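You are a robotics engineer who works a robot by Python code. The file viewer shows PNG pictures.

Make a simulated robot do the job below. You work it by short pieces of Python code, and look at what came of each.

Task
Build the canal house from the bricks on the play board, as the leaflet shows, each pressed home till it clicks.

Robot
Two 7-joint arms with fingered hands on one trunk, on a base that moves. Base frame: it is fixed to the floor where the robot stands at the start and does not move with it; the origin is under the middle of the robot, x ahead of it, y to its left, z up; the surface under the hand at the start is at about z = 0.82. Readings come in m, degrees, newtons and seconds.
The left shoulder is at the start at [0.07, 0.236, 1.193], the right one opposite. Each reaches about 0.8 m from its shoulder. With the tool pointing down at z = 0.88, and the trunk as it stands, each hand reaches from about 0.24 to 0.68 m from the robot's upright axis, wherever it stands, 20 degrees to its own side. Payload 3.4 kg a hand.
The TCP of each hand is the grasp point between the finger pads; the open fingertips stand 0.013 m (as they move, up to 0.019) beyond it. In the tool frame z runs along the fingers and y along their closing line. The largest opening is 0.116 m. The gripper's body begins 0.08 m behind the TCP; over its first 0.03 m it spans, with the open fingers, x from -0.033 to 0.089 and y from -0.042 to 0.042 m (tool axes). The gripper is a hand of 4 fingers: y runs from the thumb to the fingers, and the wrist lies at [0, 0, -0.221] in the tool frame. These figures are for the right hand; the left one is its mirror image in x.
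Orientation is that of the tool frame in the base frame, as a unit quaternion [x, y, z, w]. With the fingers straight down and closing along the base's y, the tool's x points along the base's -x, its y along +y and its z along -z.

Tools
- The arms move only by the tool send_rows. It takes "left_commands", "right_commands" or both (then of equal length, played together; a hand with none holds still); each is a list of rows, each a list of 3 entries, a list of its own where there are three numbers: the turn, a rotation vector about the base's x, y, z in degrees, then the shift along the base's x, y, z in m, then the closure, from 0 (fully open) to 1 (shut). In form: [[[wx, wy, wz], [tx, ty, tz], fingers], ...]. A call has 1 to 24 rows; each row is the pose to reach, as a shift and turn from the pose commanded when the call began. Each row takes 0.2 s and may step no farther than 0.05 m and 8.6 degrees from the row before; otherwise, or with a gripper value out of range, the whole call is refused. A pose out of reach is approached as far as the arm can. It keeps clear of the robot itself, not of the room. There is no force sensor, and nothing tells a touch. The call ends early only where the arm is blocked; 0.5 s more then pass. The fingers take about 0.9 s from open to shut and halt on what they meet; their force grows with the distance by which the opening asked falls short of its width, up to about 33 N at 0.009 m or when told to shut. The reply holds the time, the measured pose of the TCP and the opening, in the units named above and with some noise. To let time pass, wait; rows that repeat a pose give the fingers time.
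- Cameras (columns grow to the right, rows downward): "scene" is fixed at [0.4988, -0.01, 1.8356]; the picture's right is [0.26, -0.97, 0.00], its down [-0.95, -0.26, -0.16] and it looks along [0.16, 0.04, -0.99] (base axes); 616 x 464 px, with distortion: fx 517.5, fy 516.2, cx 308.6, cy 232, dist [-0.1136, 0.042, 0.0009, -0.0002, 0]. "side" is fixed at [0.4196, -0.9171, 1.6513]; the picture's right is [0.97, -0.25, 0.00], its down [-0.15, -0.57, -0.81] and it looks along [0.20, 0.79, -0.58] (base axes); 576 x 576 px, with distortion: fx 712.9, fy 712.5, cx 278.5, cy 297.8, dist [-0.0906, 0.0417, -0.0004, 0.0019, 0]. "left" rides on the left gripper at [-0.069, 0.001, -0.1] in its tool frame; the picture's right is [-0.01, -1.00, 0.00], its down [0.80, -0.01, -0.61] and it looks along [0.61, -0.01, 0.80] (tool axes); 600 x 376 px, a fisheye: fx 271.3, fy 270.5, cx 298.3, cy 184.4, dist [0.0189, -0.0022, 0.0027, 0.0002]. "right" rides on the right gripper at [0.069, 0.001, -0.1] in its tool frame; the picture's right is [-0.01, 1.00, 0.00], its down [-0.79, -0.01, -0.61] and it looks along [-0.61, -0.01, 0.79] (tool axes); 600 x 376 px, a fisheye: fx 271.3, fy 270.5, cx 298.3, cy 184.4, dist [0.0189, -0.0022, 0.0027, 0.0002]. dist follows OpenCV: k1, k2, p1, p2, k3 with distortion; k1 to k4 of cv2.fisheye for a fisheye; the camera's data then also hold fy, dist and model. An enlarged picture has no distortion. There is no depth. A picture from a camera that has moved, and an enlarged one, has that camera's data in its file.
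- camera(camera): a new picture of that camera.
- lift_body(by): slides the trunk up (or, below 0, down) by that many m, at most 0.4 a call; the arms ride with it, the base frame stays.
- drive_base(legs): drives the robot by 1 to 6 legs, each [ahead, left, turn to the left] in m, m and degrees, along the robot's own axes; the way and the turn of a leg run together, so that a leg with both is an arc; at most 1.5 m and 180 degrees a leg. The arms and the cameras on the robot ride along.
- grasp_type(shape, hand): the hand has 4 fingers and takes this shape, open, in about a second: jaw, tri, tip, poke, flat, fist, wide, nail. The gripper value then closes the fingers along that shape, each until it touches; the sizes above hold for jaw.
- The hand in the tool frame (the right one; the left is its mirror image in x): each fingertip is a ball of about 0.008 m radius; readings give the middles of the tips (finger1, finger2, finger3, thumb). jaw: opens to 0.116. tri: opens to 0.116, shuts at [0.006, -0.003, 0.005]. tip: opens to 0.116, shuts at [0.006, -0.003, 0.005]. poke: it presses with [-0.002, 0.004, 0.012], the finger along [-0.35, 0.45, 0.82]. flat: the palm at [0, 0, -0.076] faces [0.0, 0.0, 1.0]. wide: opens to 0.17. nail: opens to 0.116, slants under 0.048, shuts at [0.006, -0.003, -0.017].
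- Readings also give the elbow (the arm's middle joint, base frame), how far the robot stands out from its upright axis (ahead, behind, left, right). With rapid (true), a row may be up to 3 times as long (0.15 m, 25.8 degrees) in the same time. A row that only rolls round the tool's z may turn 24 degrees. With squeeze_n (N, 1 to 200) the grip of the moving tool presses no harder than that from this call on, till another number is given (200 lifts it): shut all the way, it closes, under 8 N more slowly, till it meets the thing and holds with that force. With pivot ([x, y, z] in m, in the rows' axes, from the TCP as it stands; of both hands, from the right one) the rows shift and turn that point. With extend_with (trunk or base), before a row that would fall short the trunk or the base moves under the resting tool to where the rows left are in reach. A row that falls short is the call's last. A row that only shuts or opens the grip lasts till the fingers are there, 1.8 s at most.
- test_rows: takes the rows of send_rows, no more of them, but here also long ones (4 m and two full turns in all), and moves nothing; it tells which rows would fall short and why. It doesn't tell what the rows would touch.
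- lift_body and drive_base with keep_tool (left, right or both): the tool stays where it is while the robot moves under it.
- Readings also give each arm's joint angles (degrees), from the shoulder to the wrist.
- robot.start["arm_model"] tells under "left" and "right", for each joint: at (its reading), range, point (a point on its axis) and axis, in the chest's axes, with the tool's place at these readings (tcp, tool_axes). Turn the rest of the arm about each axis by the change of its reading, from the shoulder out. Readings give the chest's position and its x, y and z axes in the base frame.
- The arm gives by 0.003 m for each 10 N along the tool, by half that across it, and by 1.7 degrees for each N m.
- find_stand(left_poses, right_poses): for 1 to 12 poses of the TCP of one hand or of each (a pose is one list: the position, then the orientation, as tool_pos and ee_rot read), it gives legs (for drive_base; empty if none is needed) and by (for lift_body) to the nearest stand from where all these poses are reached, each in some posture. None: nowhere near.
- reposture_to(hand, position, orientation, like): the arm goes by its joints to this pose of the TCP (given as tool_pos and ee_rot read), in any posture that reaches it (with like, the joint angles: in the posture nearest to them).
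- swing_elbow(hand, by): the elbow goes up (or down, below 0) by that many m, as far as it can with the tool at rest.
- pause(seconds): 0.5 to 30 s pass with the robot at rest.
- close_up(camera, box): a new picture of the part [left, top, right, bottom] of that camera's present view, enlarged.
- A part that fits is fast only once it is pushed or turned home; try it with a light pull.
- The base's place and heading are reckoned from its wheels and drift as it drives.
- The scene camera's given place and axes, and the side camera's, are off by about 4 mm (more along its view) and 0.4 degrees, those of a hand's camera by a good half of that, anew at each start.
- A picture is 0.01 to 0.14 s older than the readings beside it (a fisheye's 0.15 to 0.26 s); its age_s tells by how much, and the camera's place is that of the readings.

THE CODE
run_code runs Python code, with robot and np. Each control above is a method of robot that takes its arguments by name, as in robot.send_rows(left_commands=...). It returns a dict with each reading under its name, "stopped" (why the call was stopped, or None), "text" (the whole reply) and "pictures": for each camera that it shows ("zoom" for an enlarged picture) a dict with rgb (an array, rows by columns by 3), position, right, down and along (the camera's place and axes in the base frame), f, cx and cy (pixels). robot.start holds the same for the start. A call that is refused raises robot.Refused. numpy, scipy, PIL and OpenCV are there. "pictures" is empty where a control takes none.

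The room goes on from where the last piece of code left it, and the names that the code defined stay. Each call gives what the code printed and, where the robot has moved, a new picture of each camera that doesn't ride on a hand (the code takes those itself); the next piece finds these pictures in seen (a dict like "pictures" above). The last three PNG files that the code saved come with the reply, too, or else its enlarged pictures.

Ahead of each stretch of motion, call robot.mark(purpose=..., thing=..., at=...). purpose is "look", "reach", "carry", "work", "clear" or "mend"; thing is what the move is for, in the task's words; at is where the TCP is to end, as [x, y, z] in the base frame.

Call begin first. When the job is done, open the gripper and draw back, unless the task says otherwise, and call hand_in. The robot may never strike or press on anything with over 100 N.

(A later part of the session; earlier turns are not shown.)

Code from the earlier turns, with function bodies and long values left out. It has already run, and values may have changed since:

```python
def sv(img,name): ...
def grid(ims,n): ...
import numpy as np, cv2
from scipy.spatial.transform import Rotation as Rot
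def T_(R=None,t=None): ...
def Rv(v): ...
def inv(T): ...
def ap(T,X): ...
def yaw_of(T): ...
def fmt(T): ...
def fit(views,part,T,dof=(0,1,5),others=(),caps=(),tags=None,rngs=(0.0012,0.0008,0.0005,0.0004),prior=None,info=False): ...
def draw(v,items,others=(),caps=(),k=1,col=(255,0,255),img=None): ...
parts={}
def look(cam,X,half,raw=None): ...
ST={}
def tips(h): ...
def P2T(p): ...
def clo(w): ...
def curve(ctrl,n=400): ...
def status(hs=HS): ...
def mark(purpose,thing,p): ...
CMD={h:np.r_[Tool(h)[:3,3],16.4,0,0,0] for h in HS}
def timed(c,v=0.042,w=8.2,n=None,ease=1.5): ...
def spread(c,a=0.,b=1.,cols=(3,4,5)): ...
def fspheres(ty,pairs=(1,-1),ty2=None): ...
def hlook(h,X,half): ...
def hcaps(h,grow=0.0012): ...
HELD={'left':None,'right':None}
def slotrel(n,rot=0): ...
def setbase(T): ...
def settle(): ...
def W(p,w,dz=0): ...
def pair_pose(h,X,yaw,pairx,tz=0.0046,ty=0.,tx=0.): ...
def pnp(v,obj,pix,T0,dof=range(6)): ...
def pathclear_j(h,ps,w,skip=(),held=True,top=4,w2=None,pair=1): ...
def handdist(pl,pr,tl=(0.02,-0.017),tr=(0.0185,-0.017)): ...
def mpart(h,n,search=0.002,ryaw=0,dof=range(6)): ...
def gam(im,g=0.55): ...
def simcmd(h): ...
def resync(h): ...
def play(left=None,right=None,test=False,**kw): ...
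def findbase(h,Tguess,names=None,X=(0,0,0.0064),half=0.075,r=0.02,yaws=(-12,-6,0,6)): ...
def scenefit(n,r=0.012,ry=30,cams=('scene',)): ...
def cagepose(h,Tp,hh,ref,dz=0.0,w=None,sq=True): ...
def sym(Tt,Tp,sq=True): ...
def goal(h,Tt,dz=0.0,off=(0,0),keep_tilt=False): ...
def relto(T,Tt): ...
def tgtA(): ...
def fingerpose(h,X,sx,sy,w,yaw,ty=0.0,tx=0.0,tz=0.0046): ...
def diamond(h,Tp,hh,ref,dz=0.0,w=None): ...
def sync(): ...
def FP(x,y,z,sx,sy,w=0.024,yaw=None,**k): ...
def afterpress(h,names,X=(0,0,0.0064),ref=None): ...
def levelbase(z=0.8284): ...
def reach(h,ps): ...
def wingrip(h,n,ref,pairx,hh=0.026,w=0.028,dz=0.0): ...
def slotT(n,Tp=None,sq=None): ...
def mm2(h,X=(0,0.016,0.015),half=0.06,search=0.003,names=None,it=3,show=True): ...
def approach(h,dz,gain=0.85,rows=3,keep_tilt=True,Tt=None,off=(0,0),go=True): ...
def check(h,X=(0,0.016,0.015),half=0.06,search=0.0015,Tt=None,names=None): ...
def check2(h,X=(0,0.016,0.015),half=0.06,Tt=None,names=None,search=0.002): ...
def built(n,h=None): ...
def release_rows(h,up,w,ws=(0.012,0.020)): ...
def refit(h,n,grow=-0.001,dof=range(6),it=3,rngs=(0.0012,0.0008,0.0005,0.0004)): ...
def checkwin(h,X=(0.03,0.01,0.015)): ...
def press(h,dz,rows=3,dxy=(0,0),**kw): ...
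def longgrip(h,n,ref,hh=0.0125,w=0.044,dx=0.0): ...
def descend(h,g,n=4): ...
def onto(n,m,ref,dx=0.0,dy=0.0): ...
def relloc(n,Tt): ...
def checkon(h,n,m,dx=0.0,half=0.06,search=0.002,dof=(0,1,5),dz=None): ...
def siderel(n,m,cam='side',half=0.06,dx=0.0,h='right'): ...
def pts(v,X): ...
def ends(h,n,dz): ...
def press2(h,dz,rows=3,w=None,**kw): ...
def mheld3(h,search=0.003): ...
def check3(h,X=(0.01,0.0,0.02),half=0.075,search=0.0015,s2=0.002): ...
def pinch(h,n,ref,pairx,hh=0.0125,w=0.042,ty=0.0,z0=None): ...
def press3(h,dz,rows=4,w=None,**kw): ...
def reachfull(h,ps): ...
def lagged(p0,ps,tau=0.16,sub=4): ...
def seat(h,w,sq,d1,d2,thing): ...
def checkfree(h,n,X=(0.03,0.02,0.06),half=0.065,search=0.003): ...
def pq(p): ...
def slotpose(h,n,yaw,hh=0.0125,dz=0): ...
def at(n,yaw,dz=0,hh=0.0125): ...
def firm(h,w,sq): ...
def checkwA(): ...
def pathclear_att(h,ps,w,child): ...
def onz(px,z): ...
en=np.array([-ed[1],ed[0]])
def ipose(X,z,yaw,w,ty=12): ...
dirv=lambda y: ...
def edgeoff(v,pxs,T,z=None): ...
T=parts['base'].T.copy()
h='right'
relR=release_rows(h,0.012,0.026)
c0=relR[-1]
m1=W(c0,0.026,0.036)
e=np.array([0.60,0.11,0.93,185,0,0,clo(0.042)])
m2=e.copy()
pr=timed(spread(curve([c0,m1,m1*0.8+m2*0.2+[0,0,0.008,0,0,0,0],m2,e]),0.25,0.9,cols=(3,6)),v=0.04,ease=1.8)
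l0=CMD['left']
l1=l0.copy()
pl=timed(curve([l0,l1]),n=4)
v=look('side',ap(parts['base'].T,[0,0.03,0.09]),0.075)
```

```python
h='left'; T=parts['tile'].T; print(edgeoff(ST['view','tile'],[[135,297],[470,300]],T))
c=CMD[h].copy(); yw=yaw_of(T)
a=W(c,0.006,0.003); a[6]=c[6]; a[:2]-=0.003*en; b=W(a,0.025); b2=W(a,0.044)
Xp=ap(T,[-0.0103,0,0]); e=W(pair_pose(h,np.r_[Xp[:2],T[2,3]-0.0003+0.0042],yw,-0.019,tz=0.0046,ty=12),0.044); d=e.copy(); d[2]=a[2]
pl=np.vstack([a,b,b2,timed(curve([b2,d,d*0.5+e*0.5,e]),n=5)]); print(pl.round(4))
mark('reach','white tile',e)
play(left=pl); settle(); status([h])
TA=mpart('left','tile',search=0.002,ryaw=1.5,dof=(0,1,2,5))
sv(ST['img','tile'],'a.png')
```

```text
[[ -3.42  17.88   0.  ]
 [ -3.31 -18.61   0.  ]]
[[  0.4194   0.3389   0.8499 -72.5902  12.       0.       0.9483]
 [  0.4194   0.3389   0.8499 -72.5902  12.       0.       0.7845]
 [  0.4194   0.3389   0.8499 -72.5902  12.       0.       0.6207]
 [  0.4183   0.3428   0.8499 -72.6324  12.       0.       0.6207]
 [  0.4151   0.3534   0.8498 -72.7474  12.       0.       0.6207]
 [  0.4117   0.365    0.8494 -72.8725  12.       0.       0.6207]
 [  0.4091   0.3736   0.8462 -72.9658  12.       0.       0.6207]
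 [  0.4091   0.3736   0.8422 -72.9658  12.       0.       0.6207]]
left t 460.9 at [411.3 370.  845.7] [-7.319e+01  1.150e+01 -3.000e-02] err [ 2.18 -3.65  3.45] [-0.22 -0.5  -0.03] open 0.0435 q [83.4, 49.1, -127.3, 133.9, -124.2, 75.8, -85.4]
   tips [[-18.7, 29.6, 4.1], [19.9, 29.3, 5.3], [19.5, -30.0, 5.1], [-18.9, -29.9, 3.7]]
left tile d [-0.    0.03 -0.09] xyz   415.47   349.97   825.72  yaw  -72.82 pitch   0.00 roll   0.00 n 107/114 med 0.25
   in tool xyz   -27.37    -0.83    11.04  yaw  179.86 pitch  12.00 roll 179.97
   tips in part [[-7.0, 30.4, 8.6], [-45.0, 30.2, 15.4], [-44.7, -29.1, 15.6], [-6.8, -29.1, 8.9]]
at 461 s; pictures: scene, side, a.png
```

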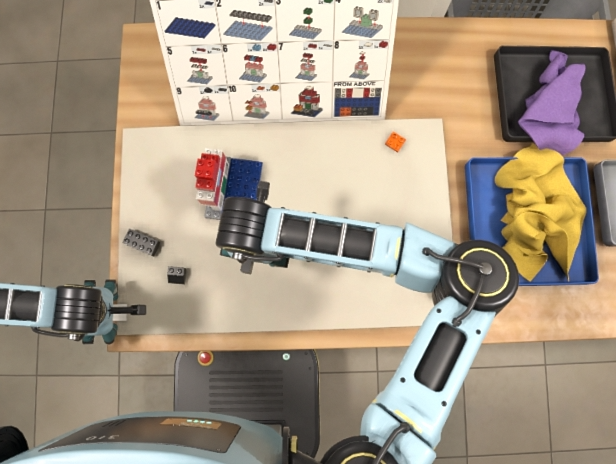

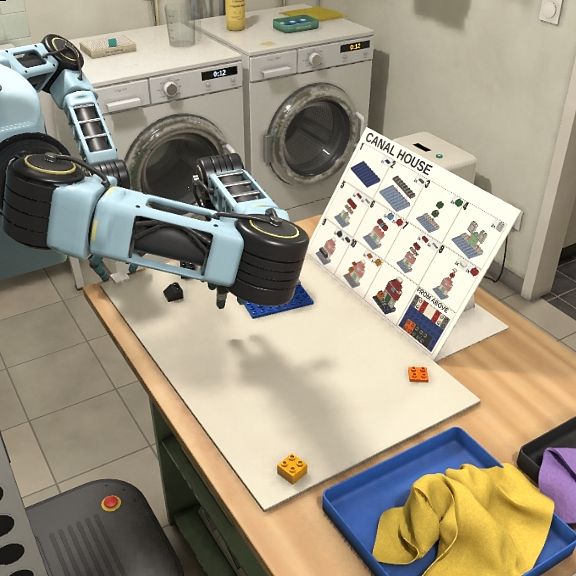

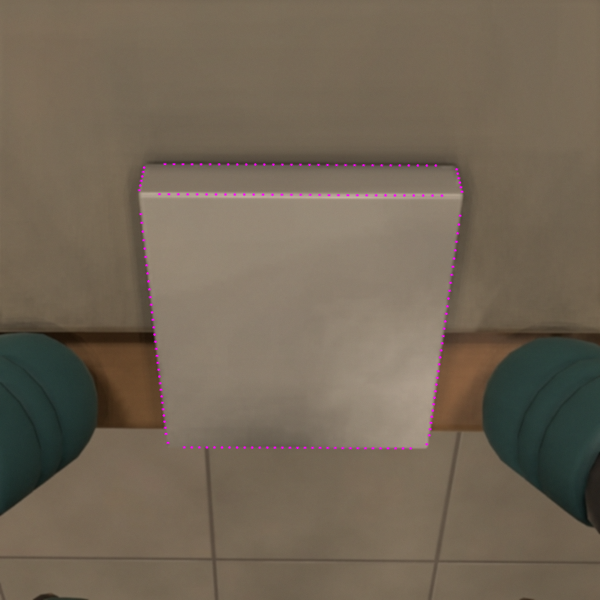

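```python
print(simcmd('left')[0]*1000); settle(); status(['left'])
X=ap(P2T(CMD['left']),tips('left'))
ims=[gam(hlook('left',X[0],0.018).rgb,0.6),gam(hlook('left',X[3],0.018).rgb,0.6),cv2.resize(gam(look('side',parts['tile'].T[:3,3],0.05).rgb,0.7),(600,600))]
sv(grid(ims,3),'a.png')
sv(gam(cv2.resize(look('scene',parts['tile'].T[:3,3],0.06).rgb,None,fx=1.5,fy=1.5),0.8),'b.png')
```

```text
[-0.00143742 -0.56689     0.24971855]
left t 461.4 at [411.3 369.9 845.8] [-7.320e+01  1.146e+01 -2.000e-02] err [ 2.22 -3.7   3.6 ] [-0.24 -0.54 -0.02] open 0.0428 q [83.4, 49.1, -127.3, 133.9, -124.2, 75.8, -85.4]
   tips [[-18.7, 29.2, 4.9], [19.9, 29.3, 5.3], [19.5, -30.0, 5.1], [-18.6, -29.8, 5.1]]
at 461 s; pictures: scene, side, a.png, b.png
```

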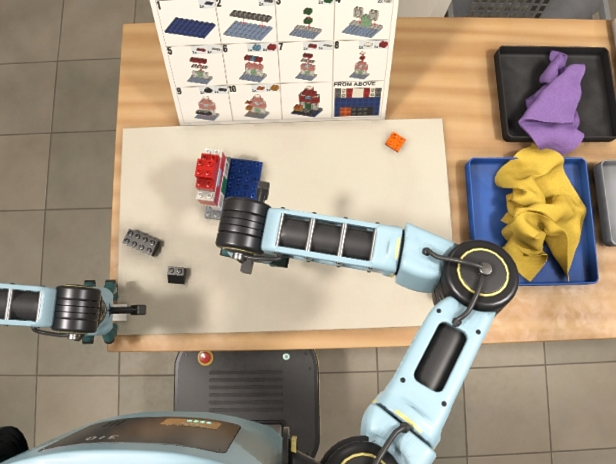

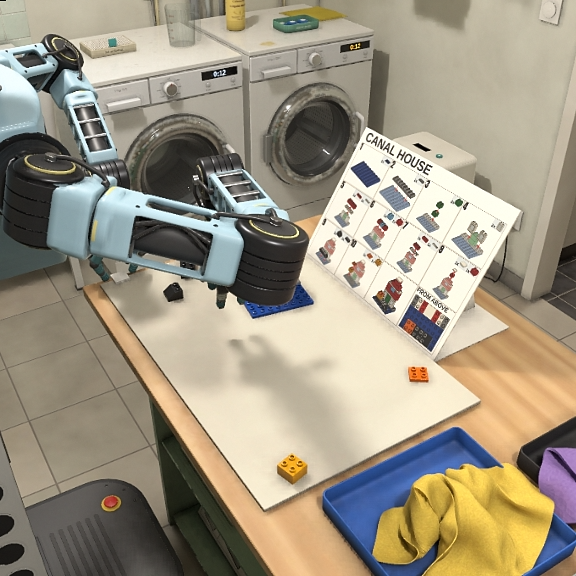

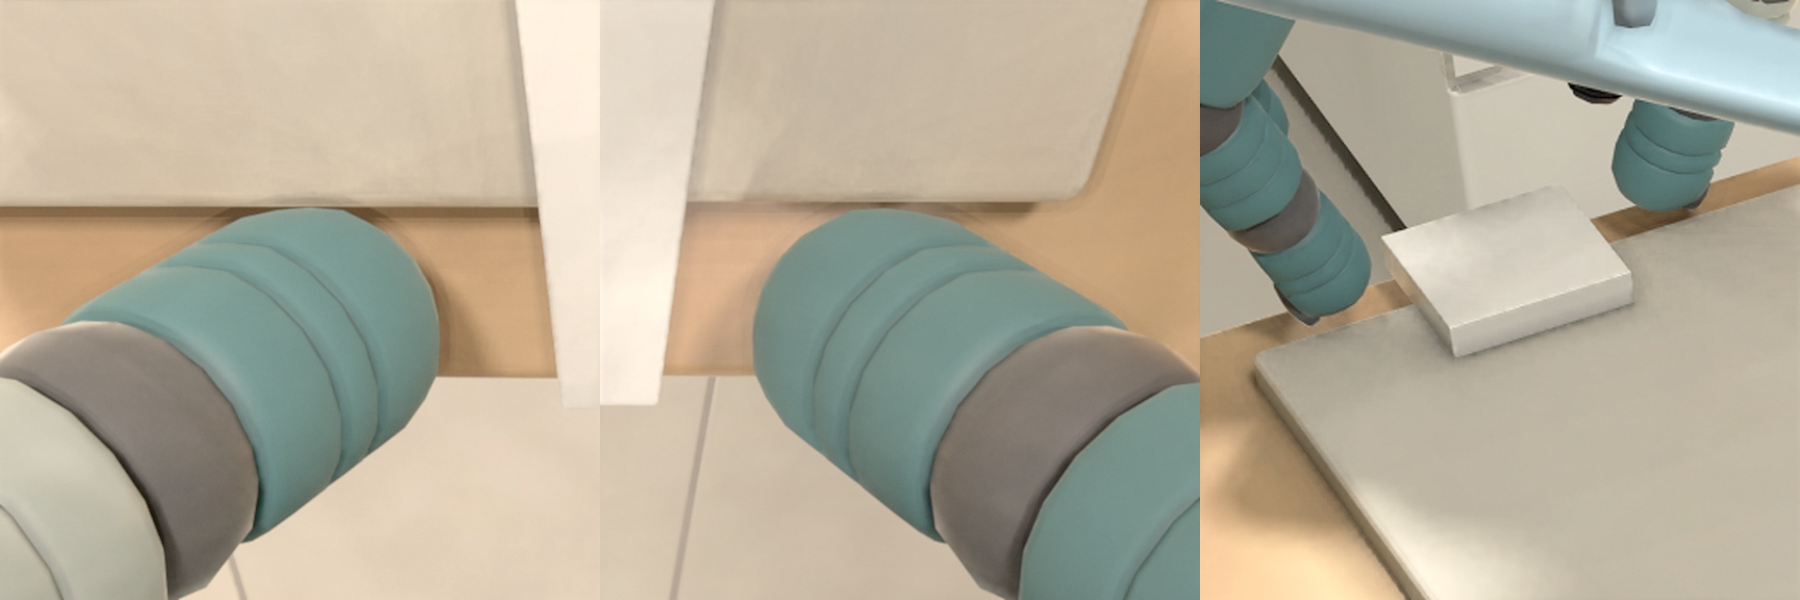

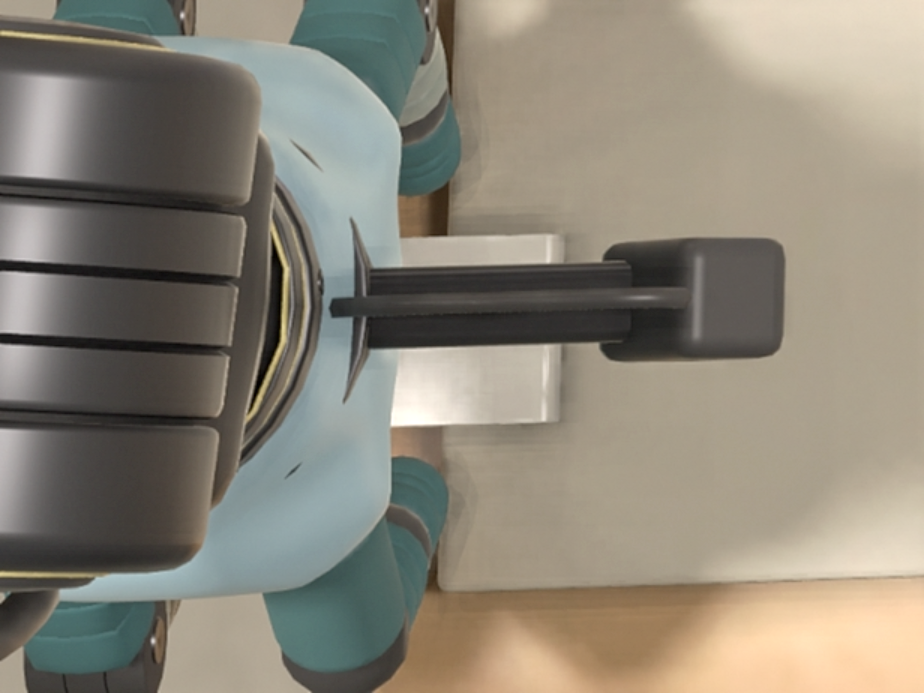

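```python
h='left'; c=CMD[h].copy(); e=c.copy(); e[:2]+=0.0006*en; up=e.copy(); up[2]+=0.0055; e[2]-=0.0005
mark('mend','white tile',e)
play(left=[up,up,up*0.6+e*0.4,up*0.2+e*0.8,e]); settle(); status([h])
TA=mpart('left','tile',search=0.004,ryaw=1.5,dof=(0,1,2,5))
sv(grid([ST['img','tile'],cv2.resize(gam(look('side',parts['tile'].T[:3,3],0.05).rgb,0.7),(600,600))],2),'a.png')
```

```text
left t 463.3 at [410.3 373.7 842.1] [-73.02  12.03  -0.13] err [ 1.41 -0.52  0.37] [-0.06  0.03 -0.13] open 0.0422 q [83.1, 48.7, -127.6, 133.5, -124.6, 76.1, -84.9]
   tips [[-19.0, 31.2, 5.3], [19.9, 29.3, 5.3], [19.5, -30.0, 5.1], [-18.6, -29.8, 5.1]]
left tile d [ 0.02  0.04 -0.11] xyz   416.14   347.58   828.02  yaw  -72.98 pitch   0.00 roll   0.00 n 110/114 med 0.29
   in tool xyz   -29.80    -0.88     7.66  yaw -179.98 pitch  12.00 roll -180.00
   tips in part [[-10.1, 32.1, 4.6], [-48.1, 30.2, 12.6], [-47.7, -29.1, 12.8], [-10.4, -28.9, 4.8]]
at 463 s; pictures: scene, side, a.png
```

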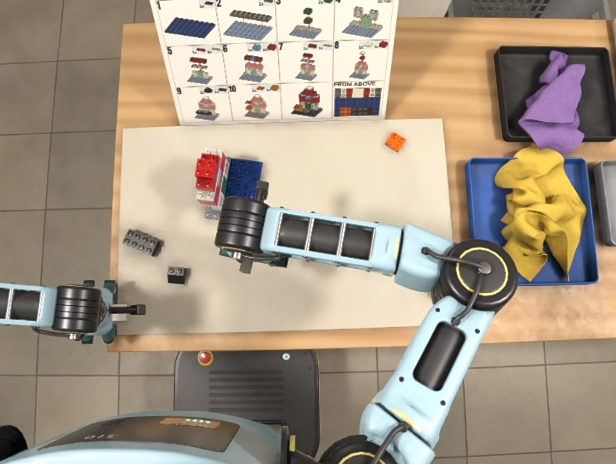

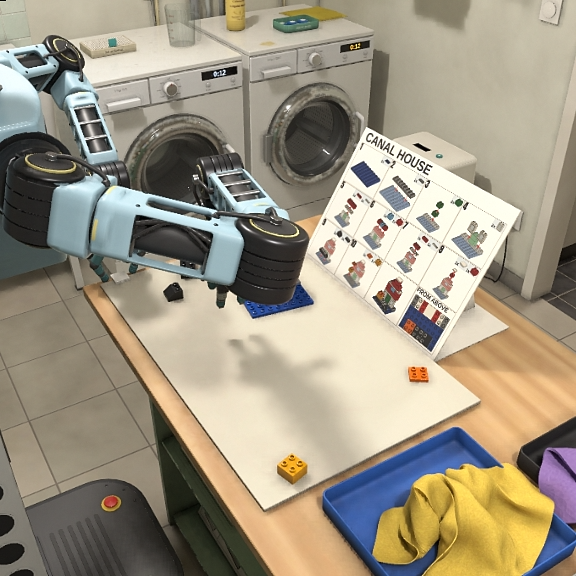

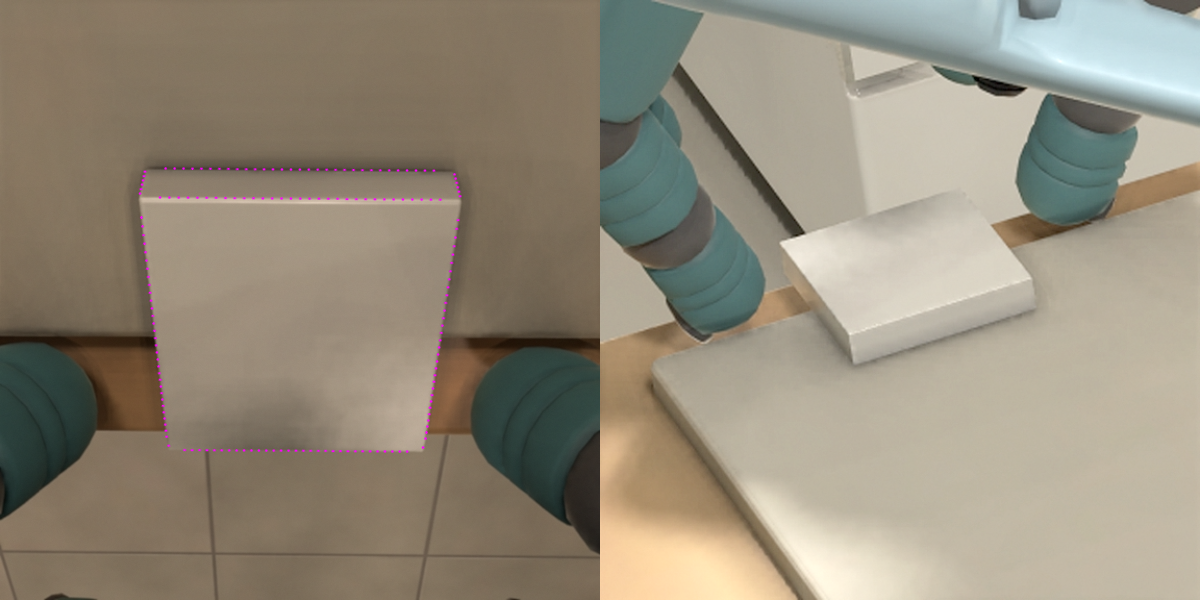

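```python
h='left'; c=CMD[h].copy(); e=c.copy(); e[:2]+=0.0004*en+parts['tile'].T[:2,1]*(-0.0006); e[2]-=0.0013
mark('reach','white tile',e)
play(left=[e,W(e,0.0375),W(e,0.033),W(e,0.028),W(e,0.028)],squeeze_n=5); settle(); status([h])
TA=mpart('left','tile',search=0.002,ryaw=1.5)
sv(grid([ST['img','tile'],cv2.resize(gam(look('side',parts['tile'].T[:3,3],0.05).rgb,0.7),(600,600))],2),'a.png')
```

```text
left t 465.5 at [409.8 374.  840.1] [-73.05  11.99  -0.13] err [ 1.55 -0.36 -0.29] [-0.08 -0.01 -0.13] open 0.0272 q [82.8, 48.8, -127.8, 133.4, -124.9, 75.9, -85.0]
   tips [[-19.1, 22.5, 4.7], [18.2, 19.2, 4.0], [20.0, -19.7, 3.7], [-18.8, -21.6, 5.4]]
left tile d [-0.01  0.03  0.05] xyz   416.78   347.21   829.20  yaw  -73.68 pitch  -7.70 roll   0.01 n 94/97 med 0.18
   in tool xyz   -30.21     0.22     5.03  yaw -179.25 pitch  19.70 roll -179.83
   tips in part [[-10.6, 22.1, 4.1], [-45.5, 18.4, 17.3], [-46.6, -20.5, 18.1], [-10.6, -22.0, 3.5]]
at 465 s; pictures: scene, side, a.png
```

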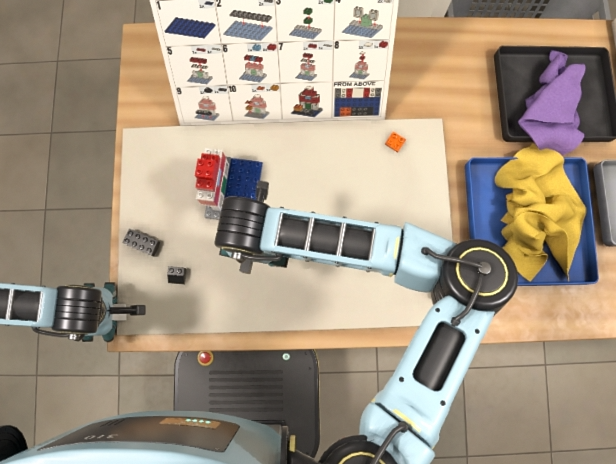

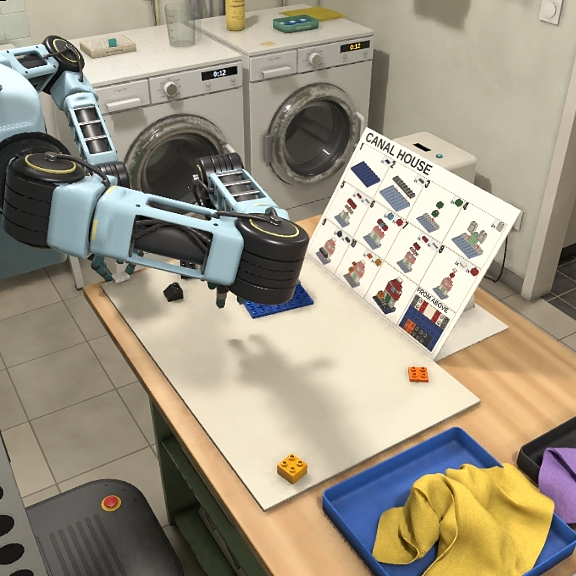

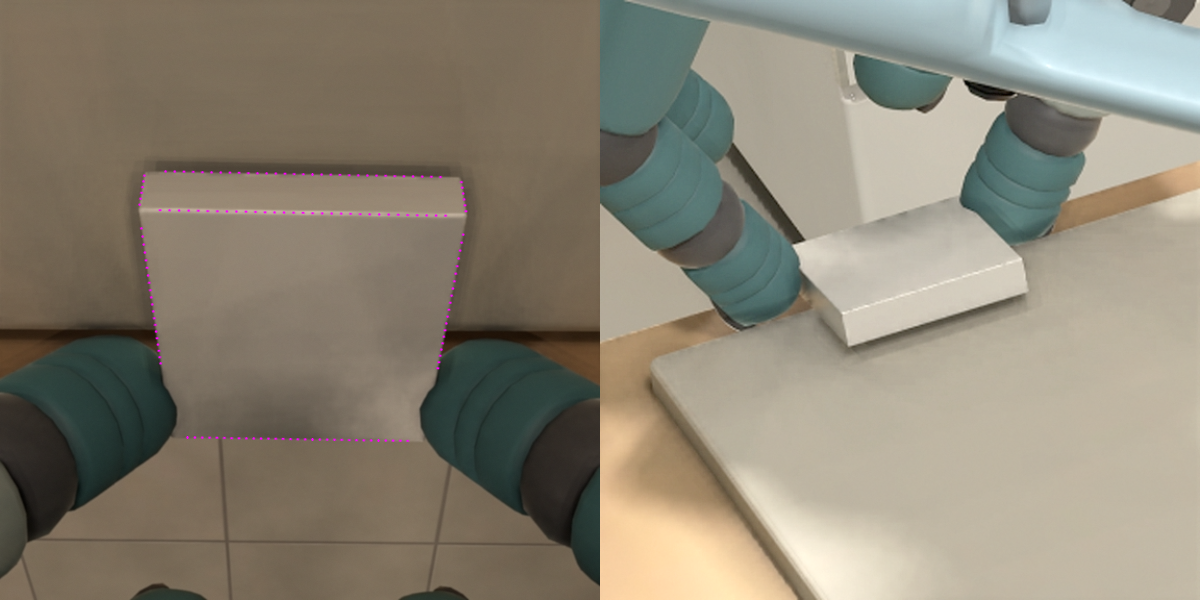

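```python
h='left'; HELD[h]=('tile',inv(P2T(CMD[h]))@parts['tile'].T)
Tt=sym(parts['base'].T@slotrel('tile',0),parts['tile'].T); g=goal(h,Tt,0.012); print(g.round(4),reachfull(h,[CMD[h]+[0,0,0.02,0,0,0,0],g+[0,0,0.02,0,0,0,0],g,g-[0,0,0.014,0,0,0,0]]))
print((fspheres(0.022,(1,))*1000).round(1)[:20].tolist())
def tiltpinch(h,Tp,xl,hh,pairx,ty,tx,w,ref,k=0):
    yw=(yaw_of(Tp)+k-ref+180)%360-180+ref
    return W(pair_pose(h,ap(Tp,[xl,0,hh]),yw,pairx,ty=ty,tx=tx),w)
Ts=parts['base'].T@slotrel('slope',0)
keep={n:parts[n].T.copy() for n in('black',)}; parts['black'].T=parts['base'].T@slotrel('black',0)
for tx in(8,10,12,14):
    q=tiltpinch('right',Ts,-0.007,0.0128,0.019,-6,tx,0.028,9); print(tx,q.round(4),pathclear_j('right',q,0.028,skip=['slope'],top=5),pathclear_j('right',q,0.036,skip=['slope'],top=2),(ap(inv(Ts)@P2T(q),[[0.019,0.022,0.0046],[0.019,-0.022,0.0046]])*1000).round(1).tolist())
parts['black'].T=keep['black']
```

```text
[  0.6994   0.2599   0.9961 -80.2508  19.6964   0.086    0.7586] every row is in reach
[[19.0, 22.0, 5.0, 8.0], [19.0, 23.7, 0.9, 8.1], [19.0, 25.5, -3.3, 8.2], [19.0, 27.2, -7.4, 8.3], [19.0, 28.9, -11.6, 8.4], [19.0, 30.7, -15.7, 8.5], [19.0, 33.3, -20.2, 8.8], [19.0, 35.8, -24.8, 9.0], [19.0, 38.4, -29.4, 9.3], [19.0, 41.0, -33.9, 9.5], [19.0, 43.6, -38.4, 9.8], [19.0, 46.1, -43.0, 10.0], [19.0, 43.8, -48.9, 10.1], [19.0, 41.5, -54.7, 10.3], [19.0, 39.2, -60.6, 10.4], [19.0, 36.9, -66.4, 10.6], [19.0, 34.6, -72.3, 10.7], [19.0, 32.3, -78.1, 10.9], [19.0, -22.0, 5.0, 8.0], [19.0, -23.7, 0.9, 8.1]]
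8 [ 0.7572  0.1766  0.8541  9.0108 -6.      8.      0.7586] {'red6': -0.7, 'redA': 0.2, 'lblue': 0.9, 'base': 2.4, 'black': 2.9} {'red6': -2.1, 'redA': -1.0} [[-7.3, 21.8, 15.8], [-6.7, -21.8, 9.8]]
10 [ 0.7572  0.1764  0.8541  9.0108 -6.     10.      0.7586] {'red6': 1.1, 'redA': 1.5, 'base': 1.9, 'lblue': 2.1, 'black': 2.8} {'red6': -0.2, 'redA': 0.2} [[-7.4, 21.7, 16.6], [-6.6, -21.7, 9.0]]
12 [ 0.7573  0.1763  0.8541  9.0108 -6.     12.      0.7586] {'base': 1.5, 'black': 2.7, 'red6': 3.1, 'redA': 3.2, 'lblue': 3.6} {'red6': 1.8, 'redA': 1.9} [[-7.5, 21.5, 17.3], [-6.5, -21.5, 8.3]]
14 [ 0.7573  0.1761  0.854   9.0108 -6.     14.      0.7586] {'base': 1.1, 'black': 2.5, 'board': 4.4, 'redA': 5.1, 'red6': 5.1} {'base': 3.3, 'board': 3.5} [[-7.6, 21.3, 18.1], [-6.4, -21.3, 7.5]]
at 465 s; pictures: scene, side
```

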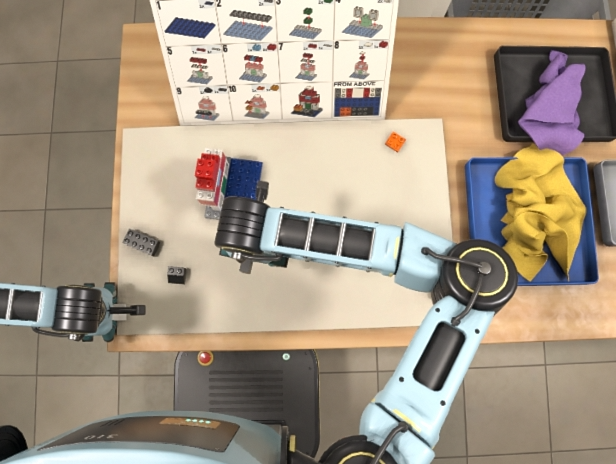

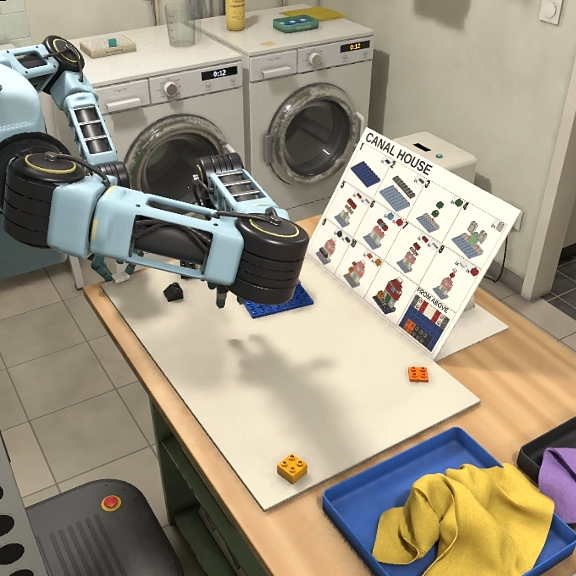

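```python
im=scenefit('slope',r=0.004,ry=6); sv(im,'a.png'); parts['slope'].T[2,3]=0.8284
gS=tiltpinch('right',parts['slope'].T,-0.0045,0.0135,0.019,-6,8.5,0.042,190); hS=W(gS,0.042,0.026); print(gS.round(4),pathclear_j('right',gS,0.042))
q=tiltpinch('right',Ts,-0.0045,0.0135,0.019,-6,11.5,0.028,9); mid=(gS+q)/2; mid[:3]=[0.66,0.05,0.9]; q1=q.copy(); q1[:3]+=[0,-0.03,0.015]
print(reachfull('right',[hS,gS,W(gS,0.03,0.04),mid,q1,q,W(q,0.03,-0.012)]))
h='left'; l0=CMD[h]; a=l0.copy(); a[2]+=0.03; a[:2]+=[0.004,0]; b=a.copy(); b[:2]+=[0.06,-0.01]; b[2]=0.96; m2=g.copy(); m2[2]+=0.025; m2[0]-=0.03
pl=timed(spread(curve([l0,a,b,m2,g]),0.1,0.85,cols=(3,4,5)),v=0.036,ease=2.2); print(len(pl),pathclear_j(h,lagged(l0,pl)[4:],0.028),reachfull(h,pl))
print([round(handdist(p,CMD['right'],(0.022,0.005),(0.03,0.005))) for p in pl],round(handdist(g,hS,(0.022,0.005),(0.03,0.005))))
```

```text
slope xyz   516.56   260.12   828.00  yaw -168.97 pitch   0.00 roll   0.00 {'n': 255, 'nvis': 255, 'med': 0.45716818110949087} d [0.1 0.3 0. ]
[  0.5028   0.2581   0.8484 191.0264  -6.       8.5      0.6379] {'board': -0.3, 'slope': 4.9, 'black': 22.7, 'tile': 56.9}
every row is in reach
14 {'redC': 6.4, 'board': 22.4, 'red4': 23.0, 'whiteA': 42.0} every row is in reach
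[160, 151, 138, 125, 102, 78, 54, 33, 16, 5, 2, 10, 19, 21] 66
at 465 s; pictures: scene, side, a.png
```

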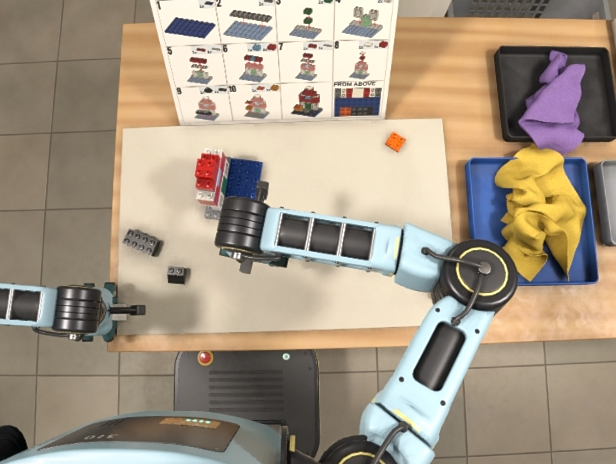

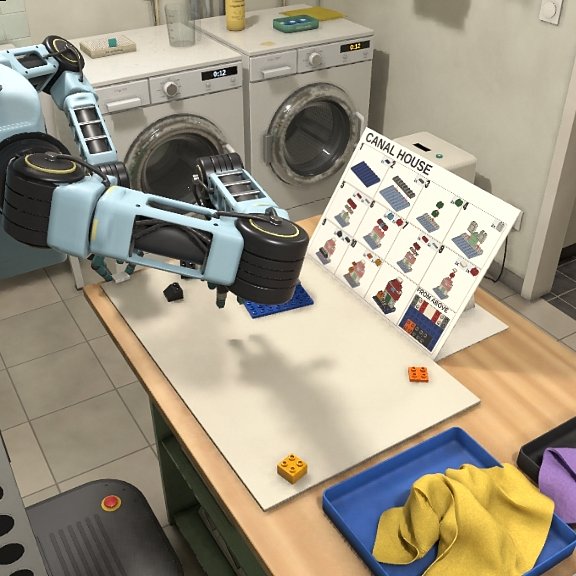

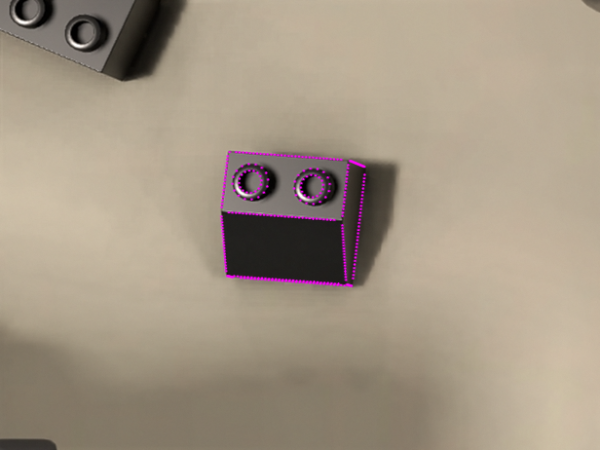

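```python
h='left'; a=l0.copy(); a[2]+=0.03; a[:2]+=[0.004,0]; b=a.copy(); b[:2]+=[0.10,0.0]; b[2]=0.97; c2=g.copy(); c2[:3]+=[-0.01,0.075,0.03]; m2=g.copy(); m2[2]+=0.022
pl=timed(spread(curve([l0,a,b,c2,m2,g]),0.3,0.9,cols=(3,4,5)),v=0.036,ease=2.2)
r0=CMD['right']; a=r0.copy(); a[:2]=[0.52,0.09]; a[2]=0.92; b=hS.copy(); b[2]=0.905; b[1]-=0.05
pr=timed(spread(curve([r0,a,b,hS]),0.3,0.95,cols=(3,4,5)),v=0.03,ease=2)
n=len(pl)+3; PL=np.vstack([pl]+[pl[-1:]]*(n-len(pl))); PR=np.vstack([[r0]*(n-len(pr)),pr])
hd=[round(handdist(a,b,(0.022,0.005),(0.03,0.005))) for a,b in zip(PL,PR)]; cl=pathclear_j('left',lagged(l0,pl)[4:],0.028); print(len(pl),len(pr),hd,cl,pathclear_j('right',lagged(r0,pr),0.042))
assert min(hd)>35 and min(cl.values())>5
mark('carry','white tile (left hand); right hand to the black slope',g)
play(left=PL,right=PR); settle(); status()
im=check3('left',X=(0.0,0.02,0.12),half=0.06,search=0.004,s2=0.002)
TB=mpart('right','slope',search=0.004,ryaw=1.5,dof=(0,1,2,5))
sv(im,'a.png'); sv(gam(ST['img','slope'],0.7),'b.png')
```

```text
15 10 [160, 150, 136, 125, 116, 101, 88, 77, 73, 82, 100, 107, 76, 51, 51, 57, 64, 66] {'redC': 7.2, 'board': 21.6, 'red4': 23.2, 'whiteA': 42.2} {'slope': 10.2, 'board': 26.1, 'black': 32.5, 'tile': 68.4}
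left t 470.8 at [699.2 259.7 997.1] [-80.22  19.78   0.15] err [-0.24 -0.18  0.93] [0.03 0.09 0.06] open 0.0274 q [93.9, -2.3, -104.4, 63.0, -90.7, 95.4, -122.1]
   tips [[-19.1, 22.5, 4.7], [19.1, 19.6, 3.9], [19.2, -21.7, 4.9], [-18.8, -21.6, 5.4]]
right t 470.8 at [504.  258.5 875.7] [190.81  -5.86   8.58] err [1.23 0.41 1.26] [-0.21  0.14  0.08] open 0.0406 q [66.7, -1.4, -95.8, 86.4, -106.6, 91.7, 5.2]
   tips [[18.4, 29.1, 5.1], [-18.7, 28.7, 5.2], [-18.7, -28.7, 4.7], [18.4, -29.6, 5.1]]
left tile d [ 0.02 -0.01  0.01] xyz   703.90   237.56   977.38  yaw  -81.03 pitch   4.62 roll   0.60 n 68/93 med 0.12
   in tool xyz   -27.78     0.60     9.96  yaw -179.22 pitch  15.08 roll -179.21 moved [-0.02  0.07 -0.06]
left model d [-0.   -0.    0.01] xyz   708.87   199.60   828.91  yaw    7.60 pitch   0.13 roll  -0.31 n 1884/2104 med 0.40
rel xyz    -0.25     5.48     7.87  yaw    1.33 pitch  -0.75 roll   4.93
right slope d [-0.06 -0.01 -0.15] xyz   515.59   258.00   827.29  yaw -168.51 pitch   0.00 roll   0.00 n 258/262 med 0.62
   in tool xyz    17.41    -4.18    45.43  yaw -179.57 pitch  -6.00 roll 171.50
   tips in part [[-5.4, 27.0, 44.5], [31.5, 26.3, 48.2], [31.8, -30.5, 40.2], [-5.0, -31.1, 35.8]]
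at 471 s; pictures: scene, side, a.png, b.png
```

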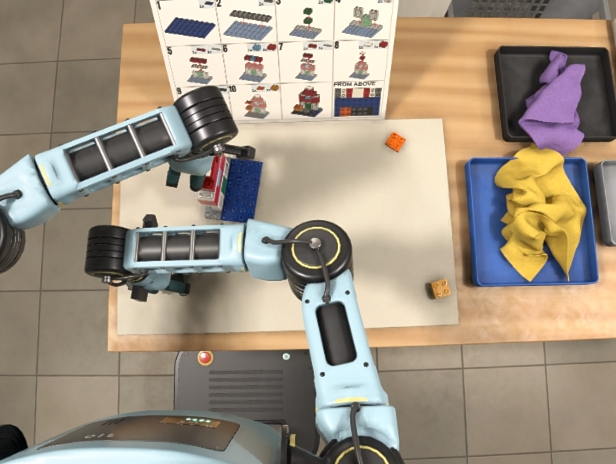

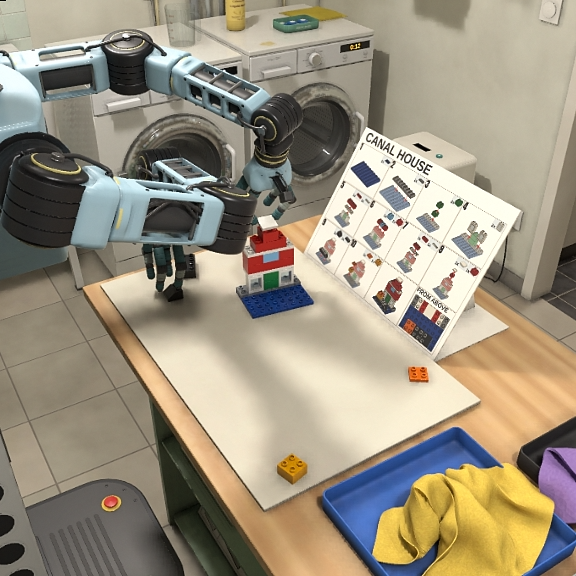

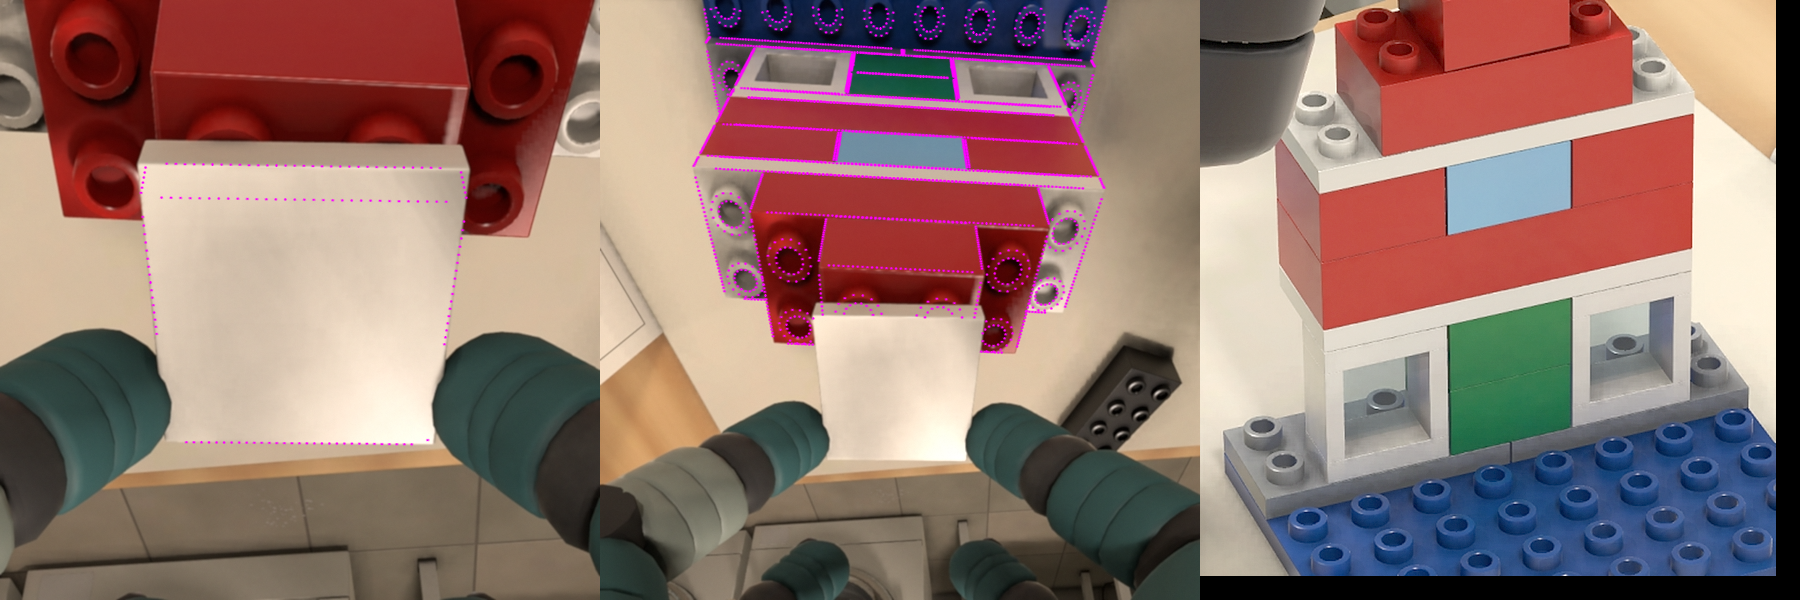

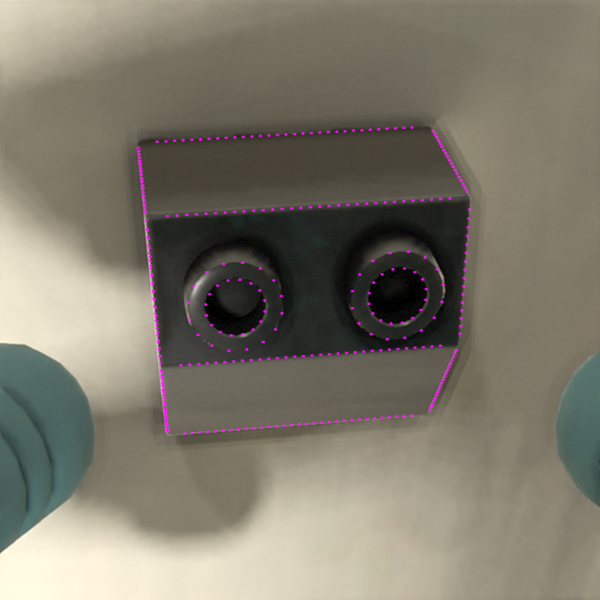

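```python
h='left'; v=ST['view','tile']; p=parts['tile']; L,Wd,Hh=p.dims()
obj=np.array([[L/2,Wd/2,Hh],[L/2,-Wd/2,Hh],[L/2,Wd/2,0],[L/2,-Wd/2,0],[-L/2,Wd/2,Hh],[-L/2,-Wd/2,Hh]])
print(v.proj(ap(p.T,obj)).round(0).tolist())
T2,res=pnp(v,obj,[[138,163],[469,168],[143,141],[463,146],[165,441],[433,444]],p.T); print(res,fmt(T2))
for i in range(2): T2,st,ms=fit([v],p,T2,dof=range(6),others=[],caps=hcaps(h),info=True)
p.T=T2; HELD[h]=('tile',inv(P2T(CMD[h]))@T2); print(st,'in tool',fmt(HELD[h][1]),'\nrel',fmt(relto(T2,slotT('tile'))),(ap(inv(HELD[h][1]),tips(h))*1000).round(1).tolist())
sv(draw(v,[(p,T2)],[],hcaps(h)),'a.png')
```

```text
[[140.0, 197.0], [467.0, 202.0], [146.0, 163.0], [460.0, 168.0], [169.0, 442.0], [428.0, 444.0]]
[-0.6  0.8  0.5  0.9  1.7 -1.2 -1.6 -1.2 -0.3  0.5  0.4  0.3] xyz   704.21   235.51   978.39  yaw  -80.88 pitch  12.55 roll   0.45
{'n': 97, 'nvis': 97, 'med': 0.13095570345790372} in tool xyz   -29.52     0.52     8.11  yaw -179.53 pitch   7.16 roll -179.70 
rel xyz    -0.25     3.21     9.01  yaw    1.61 pitch  -0.36 roll  12.84 [[-10.1, 21.9, 4.6], [-47.9, 18.7, 10.2], [-47.8, -22.6, 9.4], [-10.1, -22.2, 4.1]]
at 471 s; pictures: a.png
```

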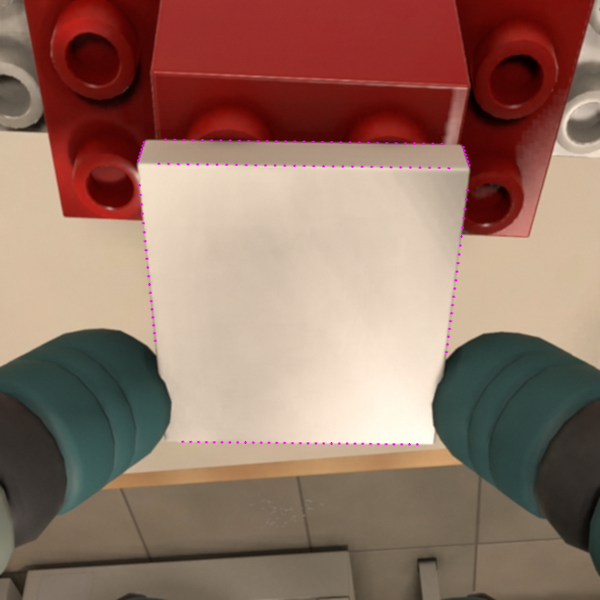

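```python
h='left'; Tt=slotT('tile'); g=goal(h,Tt,0.0060); piv=[-0.019,0,0.0048]; p=g.copy(); p[4]-=2.5; p[5]=0; p[:3]+=ap(P2T(g),piv)-ap(P2T(p),piv); print(g.round(4),p.round(4))
c=CMD[h]; X0=ap(P2T(c),piv); X1=ap(P2T(p),piv); rows=[]
for s,sz in((0.35,0.05),(0.75,0.4),(1,0.8),(1,1)):
    q=c+(p-c)*s; X=X0+(X1-X0)*[s,s,sz]; q[:3]+=X-ap(P2T(q),piv); rows.append(q)
play(left=np.array(rows)); settle(); status([h])
def mtile(h,n='tile',angs=(0,3,6,10),piv=(-0.019,0,0.0048)):
    sync(); p=parts[n]; T0=p.T; v=hlook(h,ap(T0,[0,0,0.005]),0.03); caps=hcaps(h); Tt=P2T(CMD[h]); res=[]; oth=[]
    for a in angs:
        A=Tt@T_(None,piv); T=A@T_(Rv(np.radians([0,a,0])) if False else Rot.from_rotvec([0,np.radians(a),0]).as_matrix())@inv(A)@T0
        for i in range(2): T,st,ms=fit([v],p,T,dof=range(6),others=oth,caps=caps,info=True)
        res.append((st['n']/(0.2+st['med']),T,st))
    sc,T,st=max(res,key=lambda x:x[0]); p.T=T; ST['view',n]=v; ST['img',n]=draw(v,[(p,T)],oth,caps)
    if HELD[h]: HELD[h]=(n,inv(Tt)@T)
    print(n,st,'in tool',fmt(inv(Tt)@T),(ap(inv(T)@Tt,tips(h))*1000).round(1).tolist())
def checktile(angs=(-6,-3,0,3,6),search=0.002):
    mtile('left',angs=angs); mm2('left',X=(0.0,0.025,0.125),half=0.05,search=search); print('rel',fmt(relto(parts['tile'].T,slotT('tile'))))
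    v=look('side',ap(parts['base'].T,[0,0.032,0.138]),0.035)
    return grid([ST['img','tile'],ST['img','model'],gam(v.rgb,0.8)],3)
sv(checktile(),'a.png')
```

```text
[  0.7004   0.2601   0.9871 -81.9811   6.8576  -0.3838   0.7586] [  0.7004   0.2604   0.9863 -81.9811   4.3576   0.       0.7586]
left t 472.3 at [700.6 262.9 987.4] [-81.9    4.46  -0.26] err [0.21 2.53 1.05] [ 0.08  0.1  -0.26] open 0.0274 q [91.3, 9.5, -99.2, 72.6, -88.6, 85.5, -125.2]
   tips [[-19.1, 22.5, 4.7], [19.1, 19.6, 3.9], [19.2, -21.7, 4.9], [-18.8, -21.6, 5.4]]
tile {'n': 93, 'nvis': 97, 'med': 0.1915746130843257} in tool xyz   -29.37     0.53     8.74  yaw -179.51 pitch   4.85 roll -179.74 [[-10.1, 21.9, 4.8], [-48.0, 18.7, 8.9], [-47.9, -22.6, 8.0], [-10.1, -22.2, 4.3]]
left model d [ 0.  0. -0.] xyz   710.00   199.70   828.24  yaw    7.48 pitch  -0.21 roll  -0.25 n 2247/2454 med 0.35
rel xyz    -0.30     0.19     6.47  yaw    0.05 pitch  -0.01 roll  -0.24
at 472 s; pictures: scene, side, a.png
```

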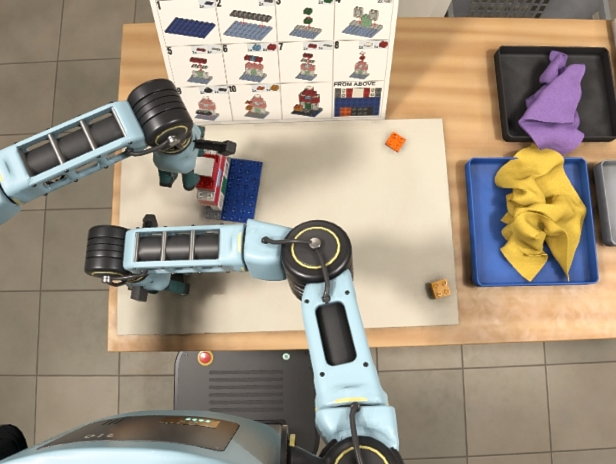

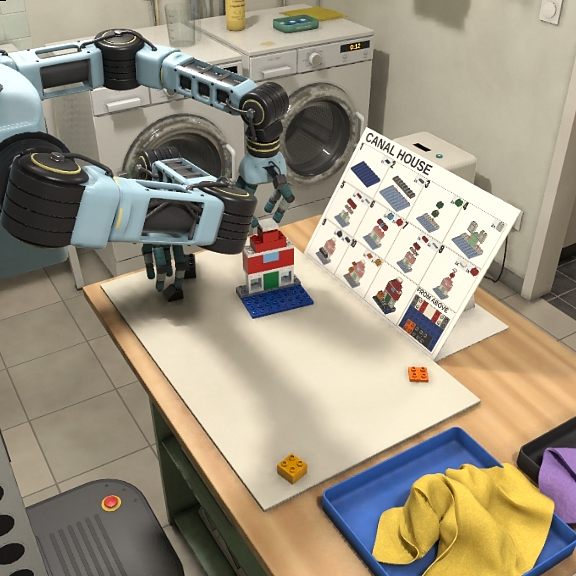

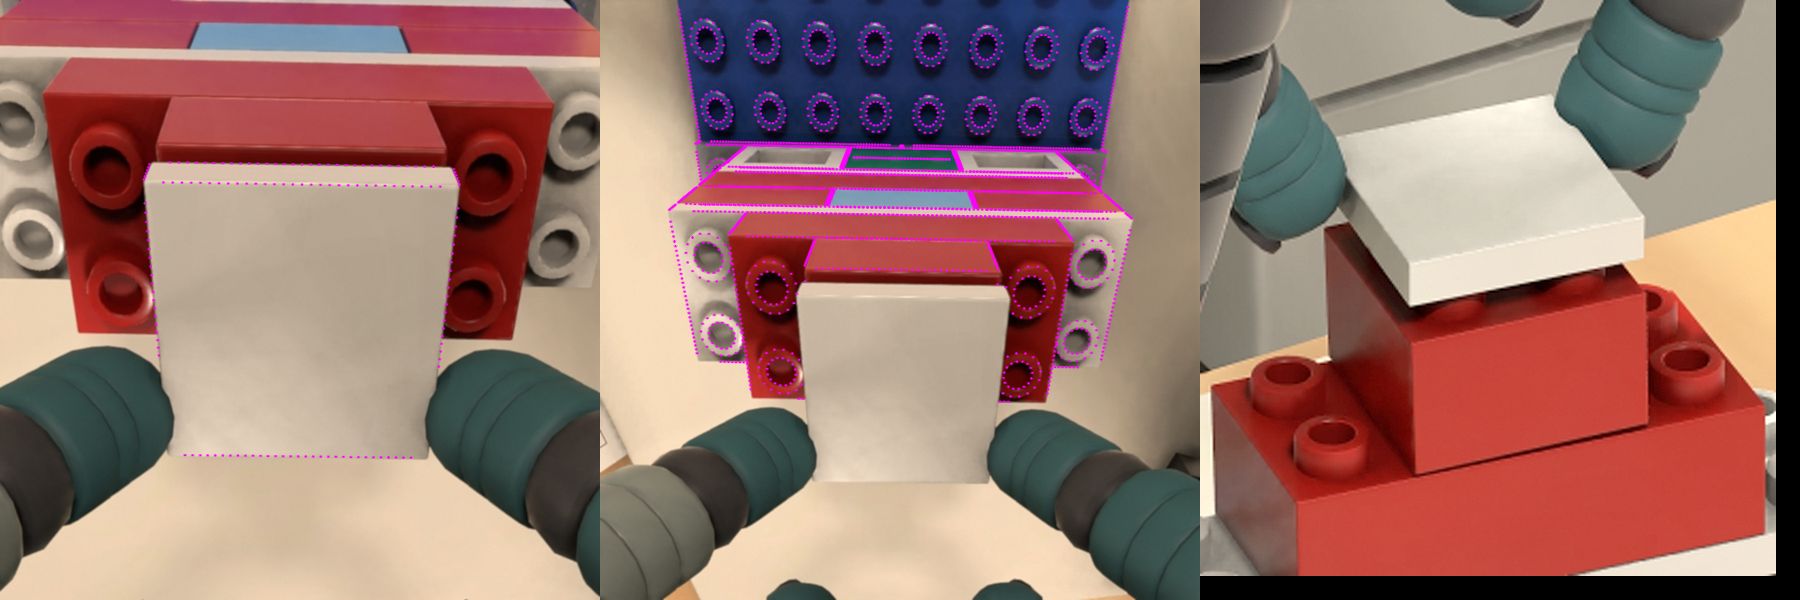

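```python
h='left'; c=CMD[h].copy(); p=c.copy(); p[2]-=0.0027; p[:2]+=[0.0001,-0.0001]
play(left=[(c+p)/2,p]); settle(); status([h])
sv(checktile(search=0.0015),'a.png')
```

```text
left t 473.5 at [700.8 259.9 985.3] [-81.88   4.44  -0.09] err [ 0.37 -0.36  1.73] [ 0.1   0.09 -0.09] open 0.0278 q [91.0, 9.3, -99.4, 72.3, -88.8, 85.2, -125.4]
   tips [[-19.1, 22.5, 4.7], [19.1, 19.6, 3.9], [19.2, -21.7, 4.9], [-18.8, -21.6, 5.4]]
tile {'n': 80, 'nvis': 97, 'med': 0.10392690638186985} in tool xyz   -27.76     1.09    11.05  yaw -179.34 pitch -11.93 roll 178.91 [[-10.0, 21.2, 4.8], [-47.5, 18.0, -2.4], [-47.0, -23.3, -4.1], [-9.7, -22.9, 3.3]]
left model d [-0.    0.    0.01] xyz   709.78   199.89   828.44  yaw    7.53 pitch  -0.20 roll  -0.25 n 2202/2458 med 0.35
rel xyz     0.50     1.65     1.40  yaw    0.15 pitch   1.29 roll  16.54
at 474 s; pictures: scene, side, a.png
```

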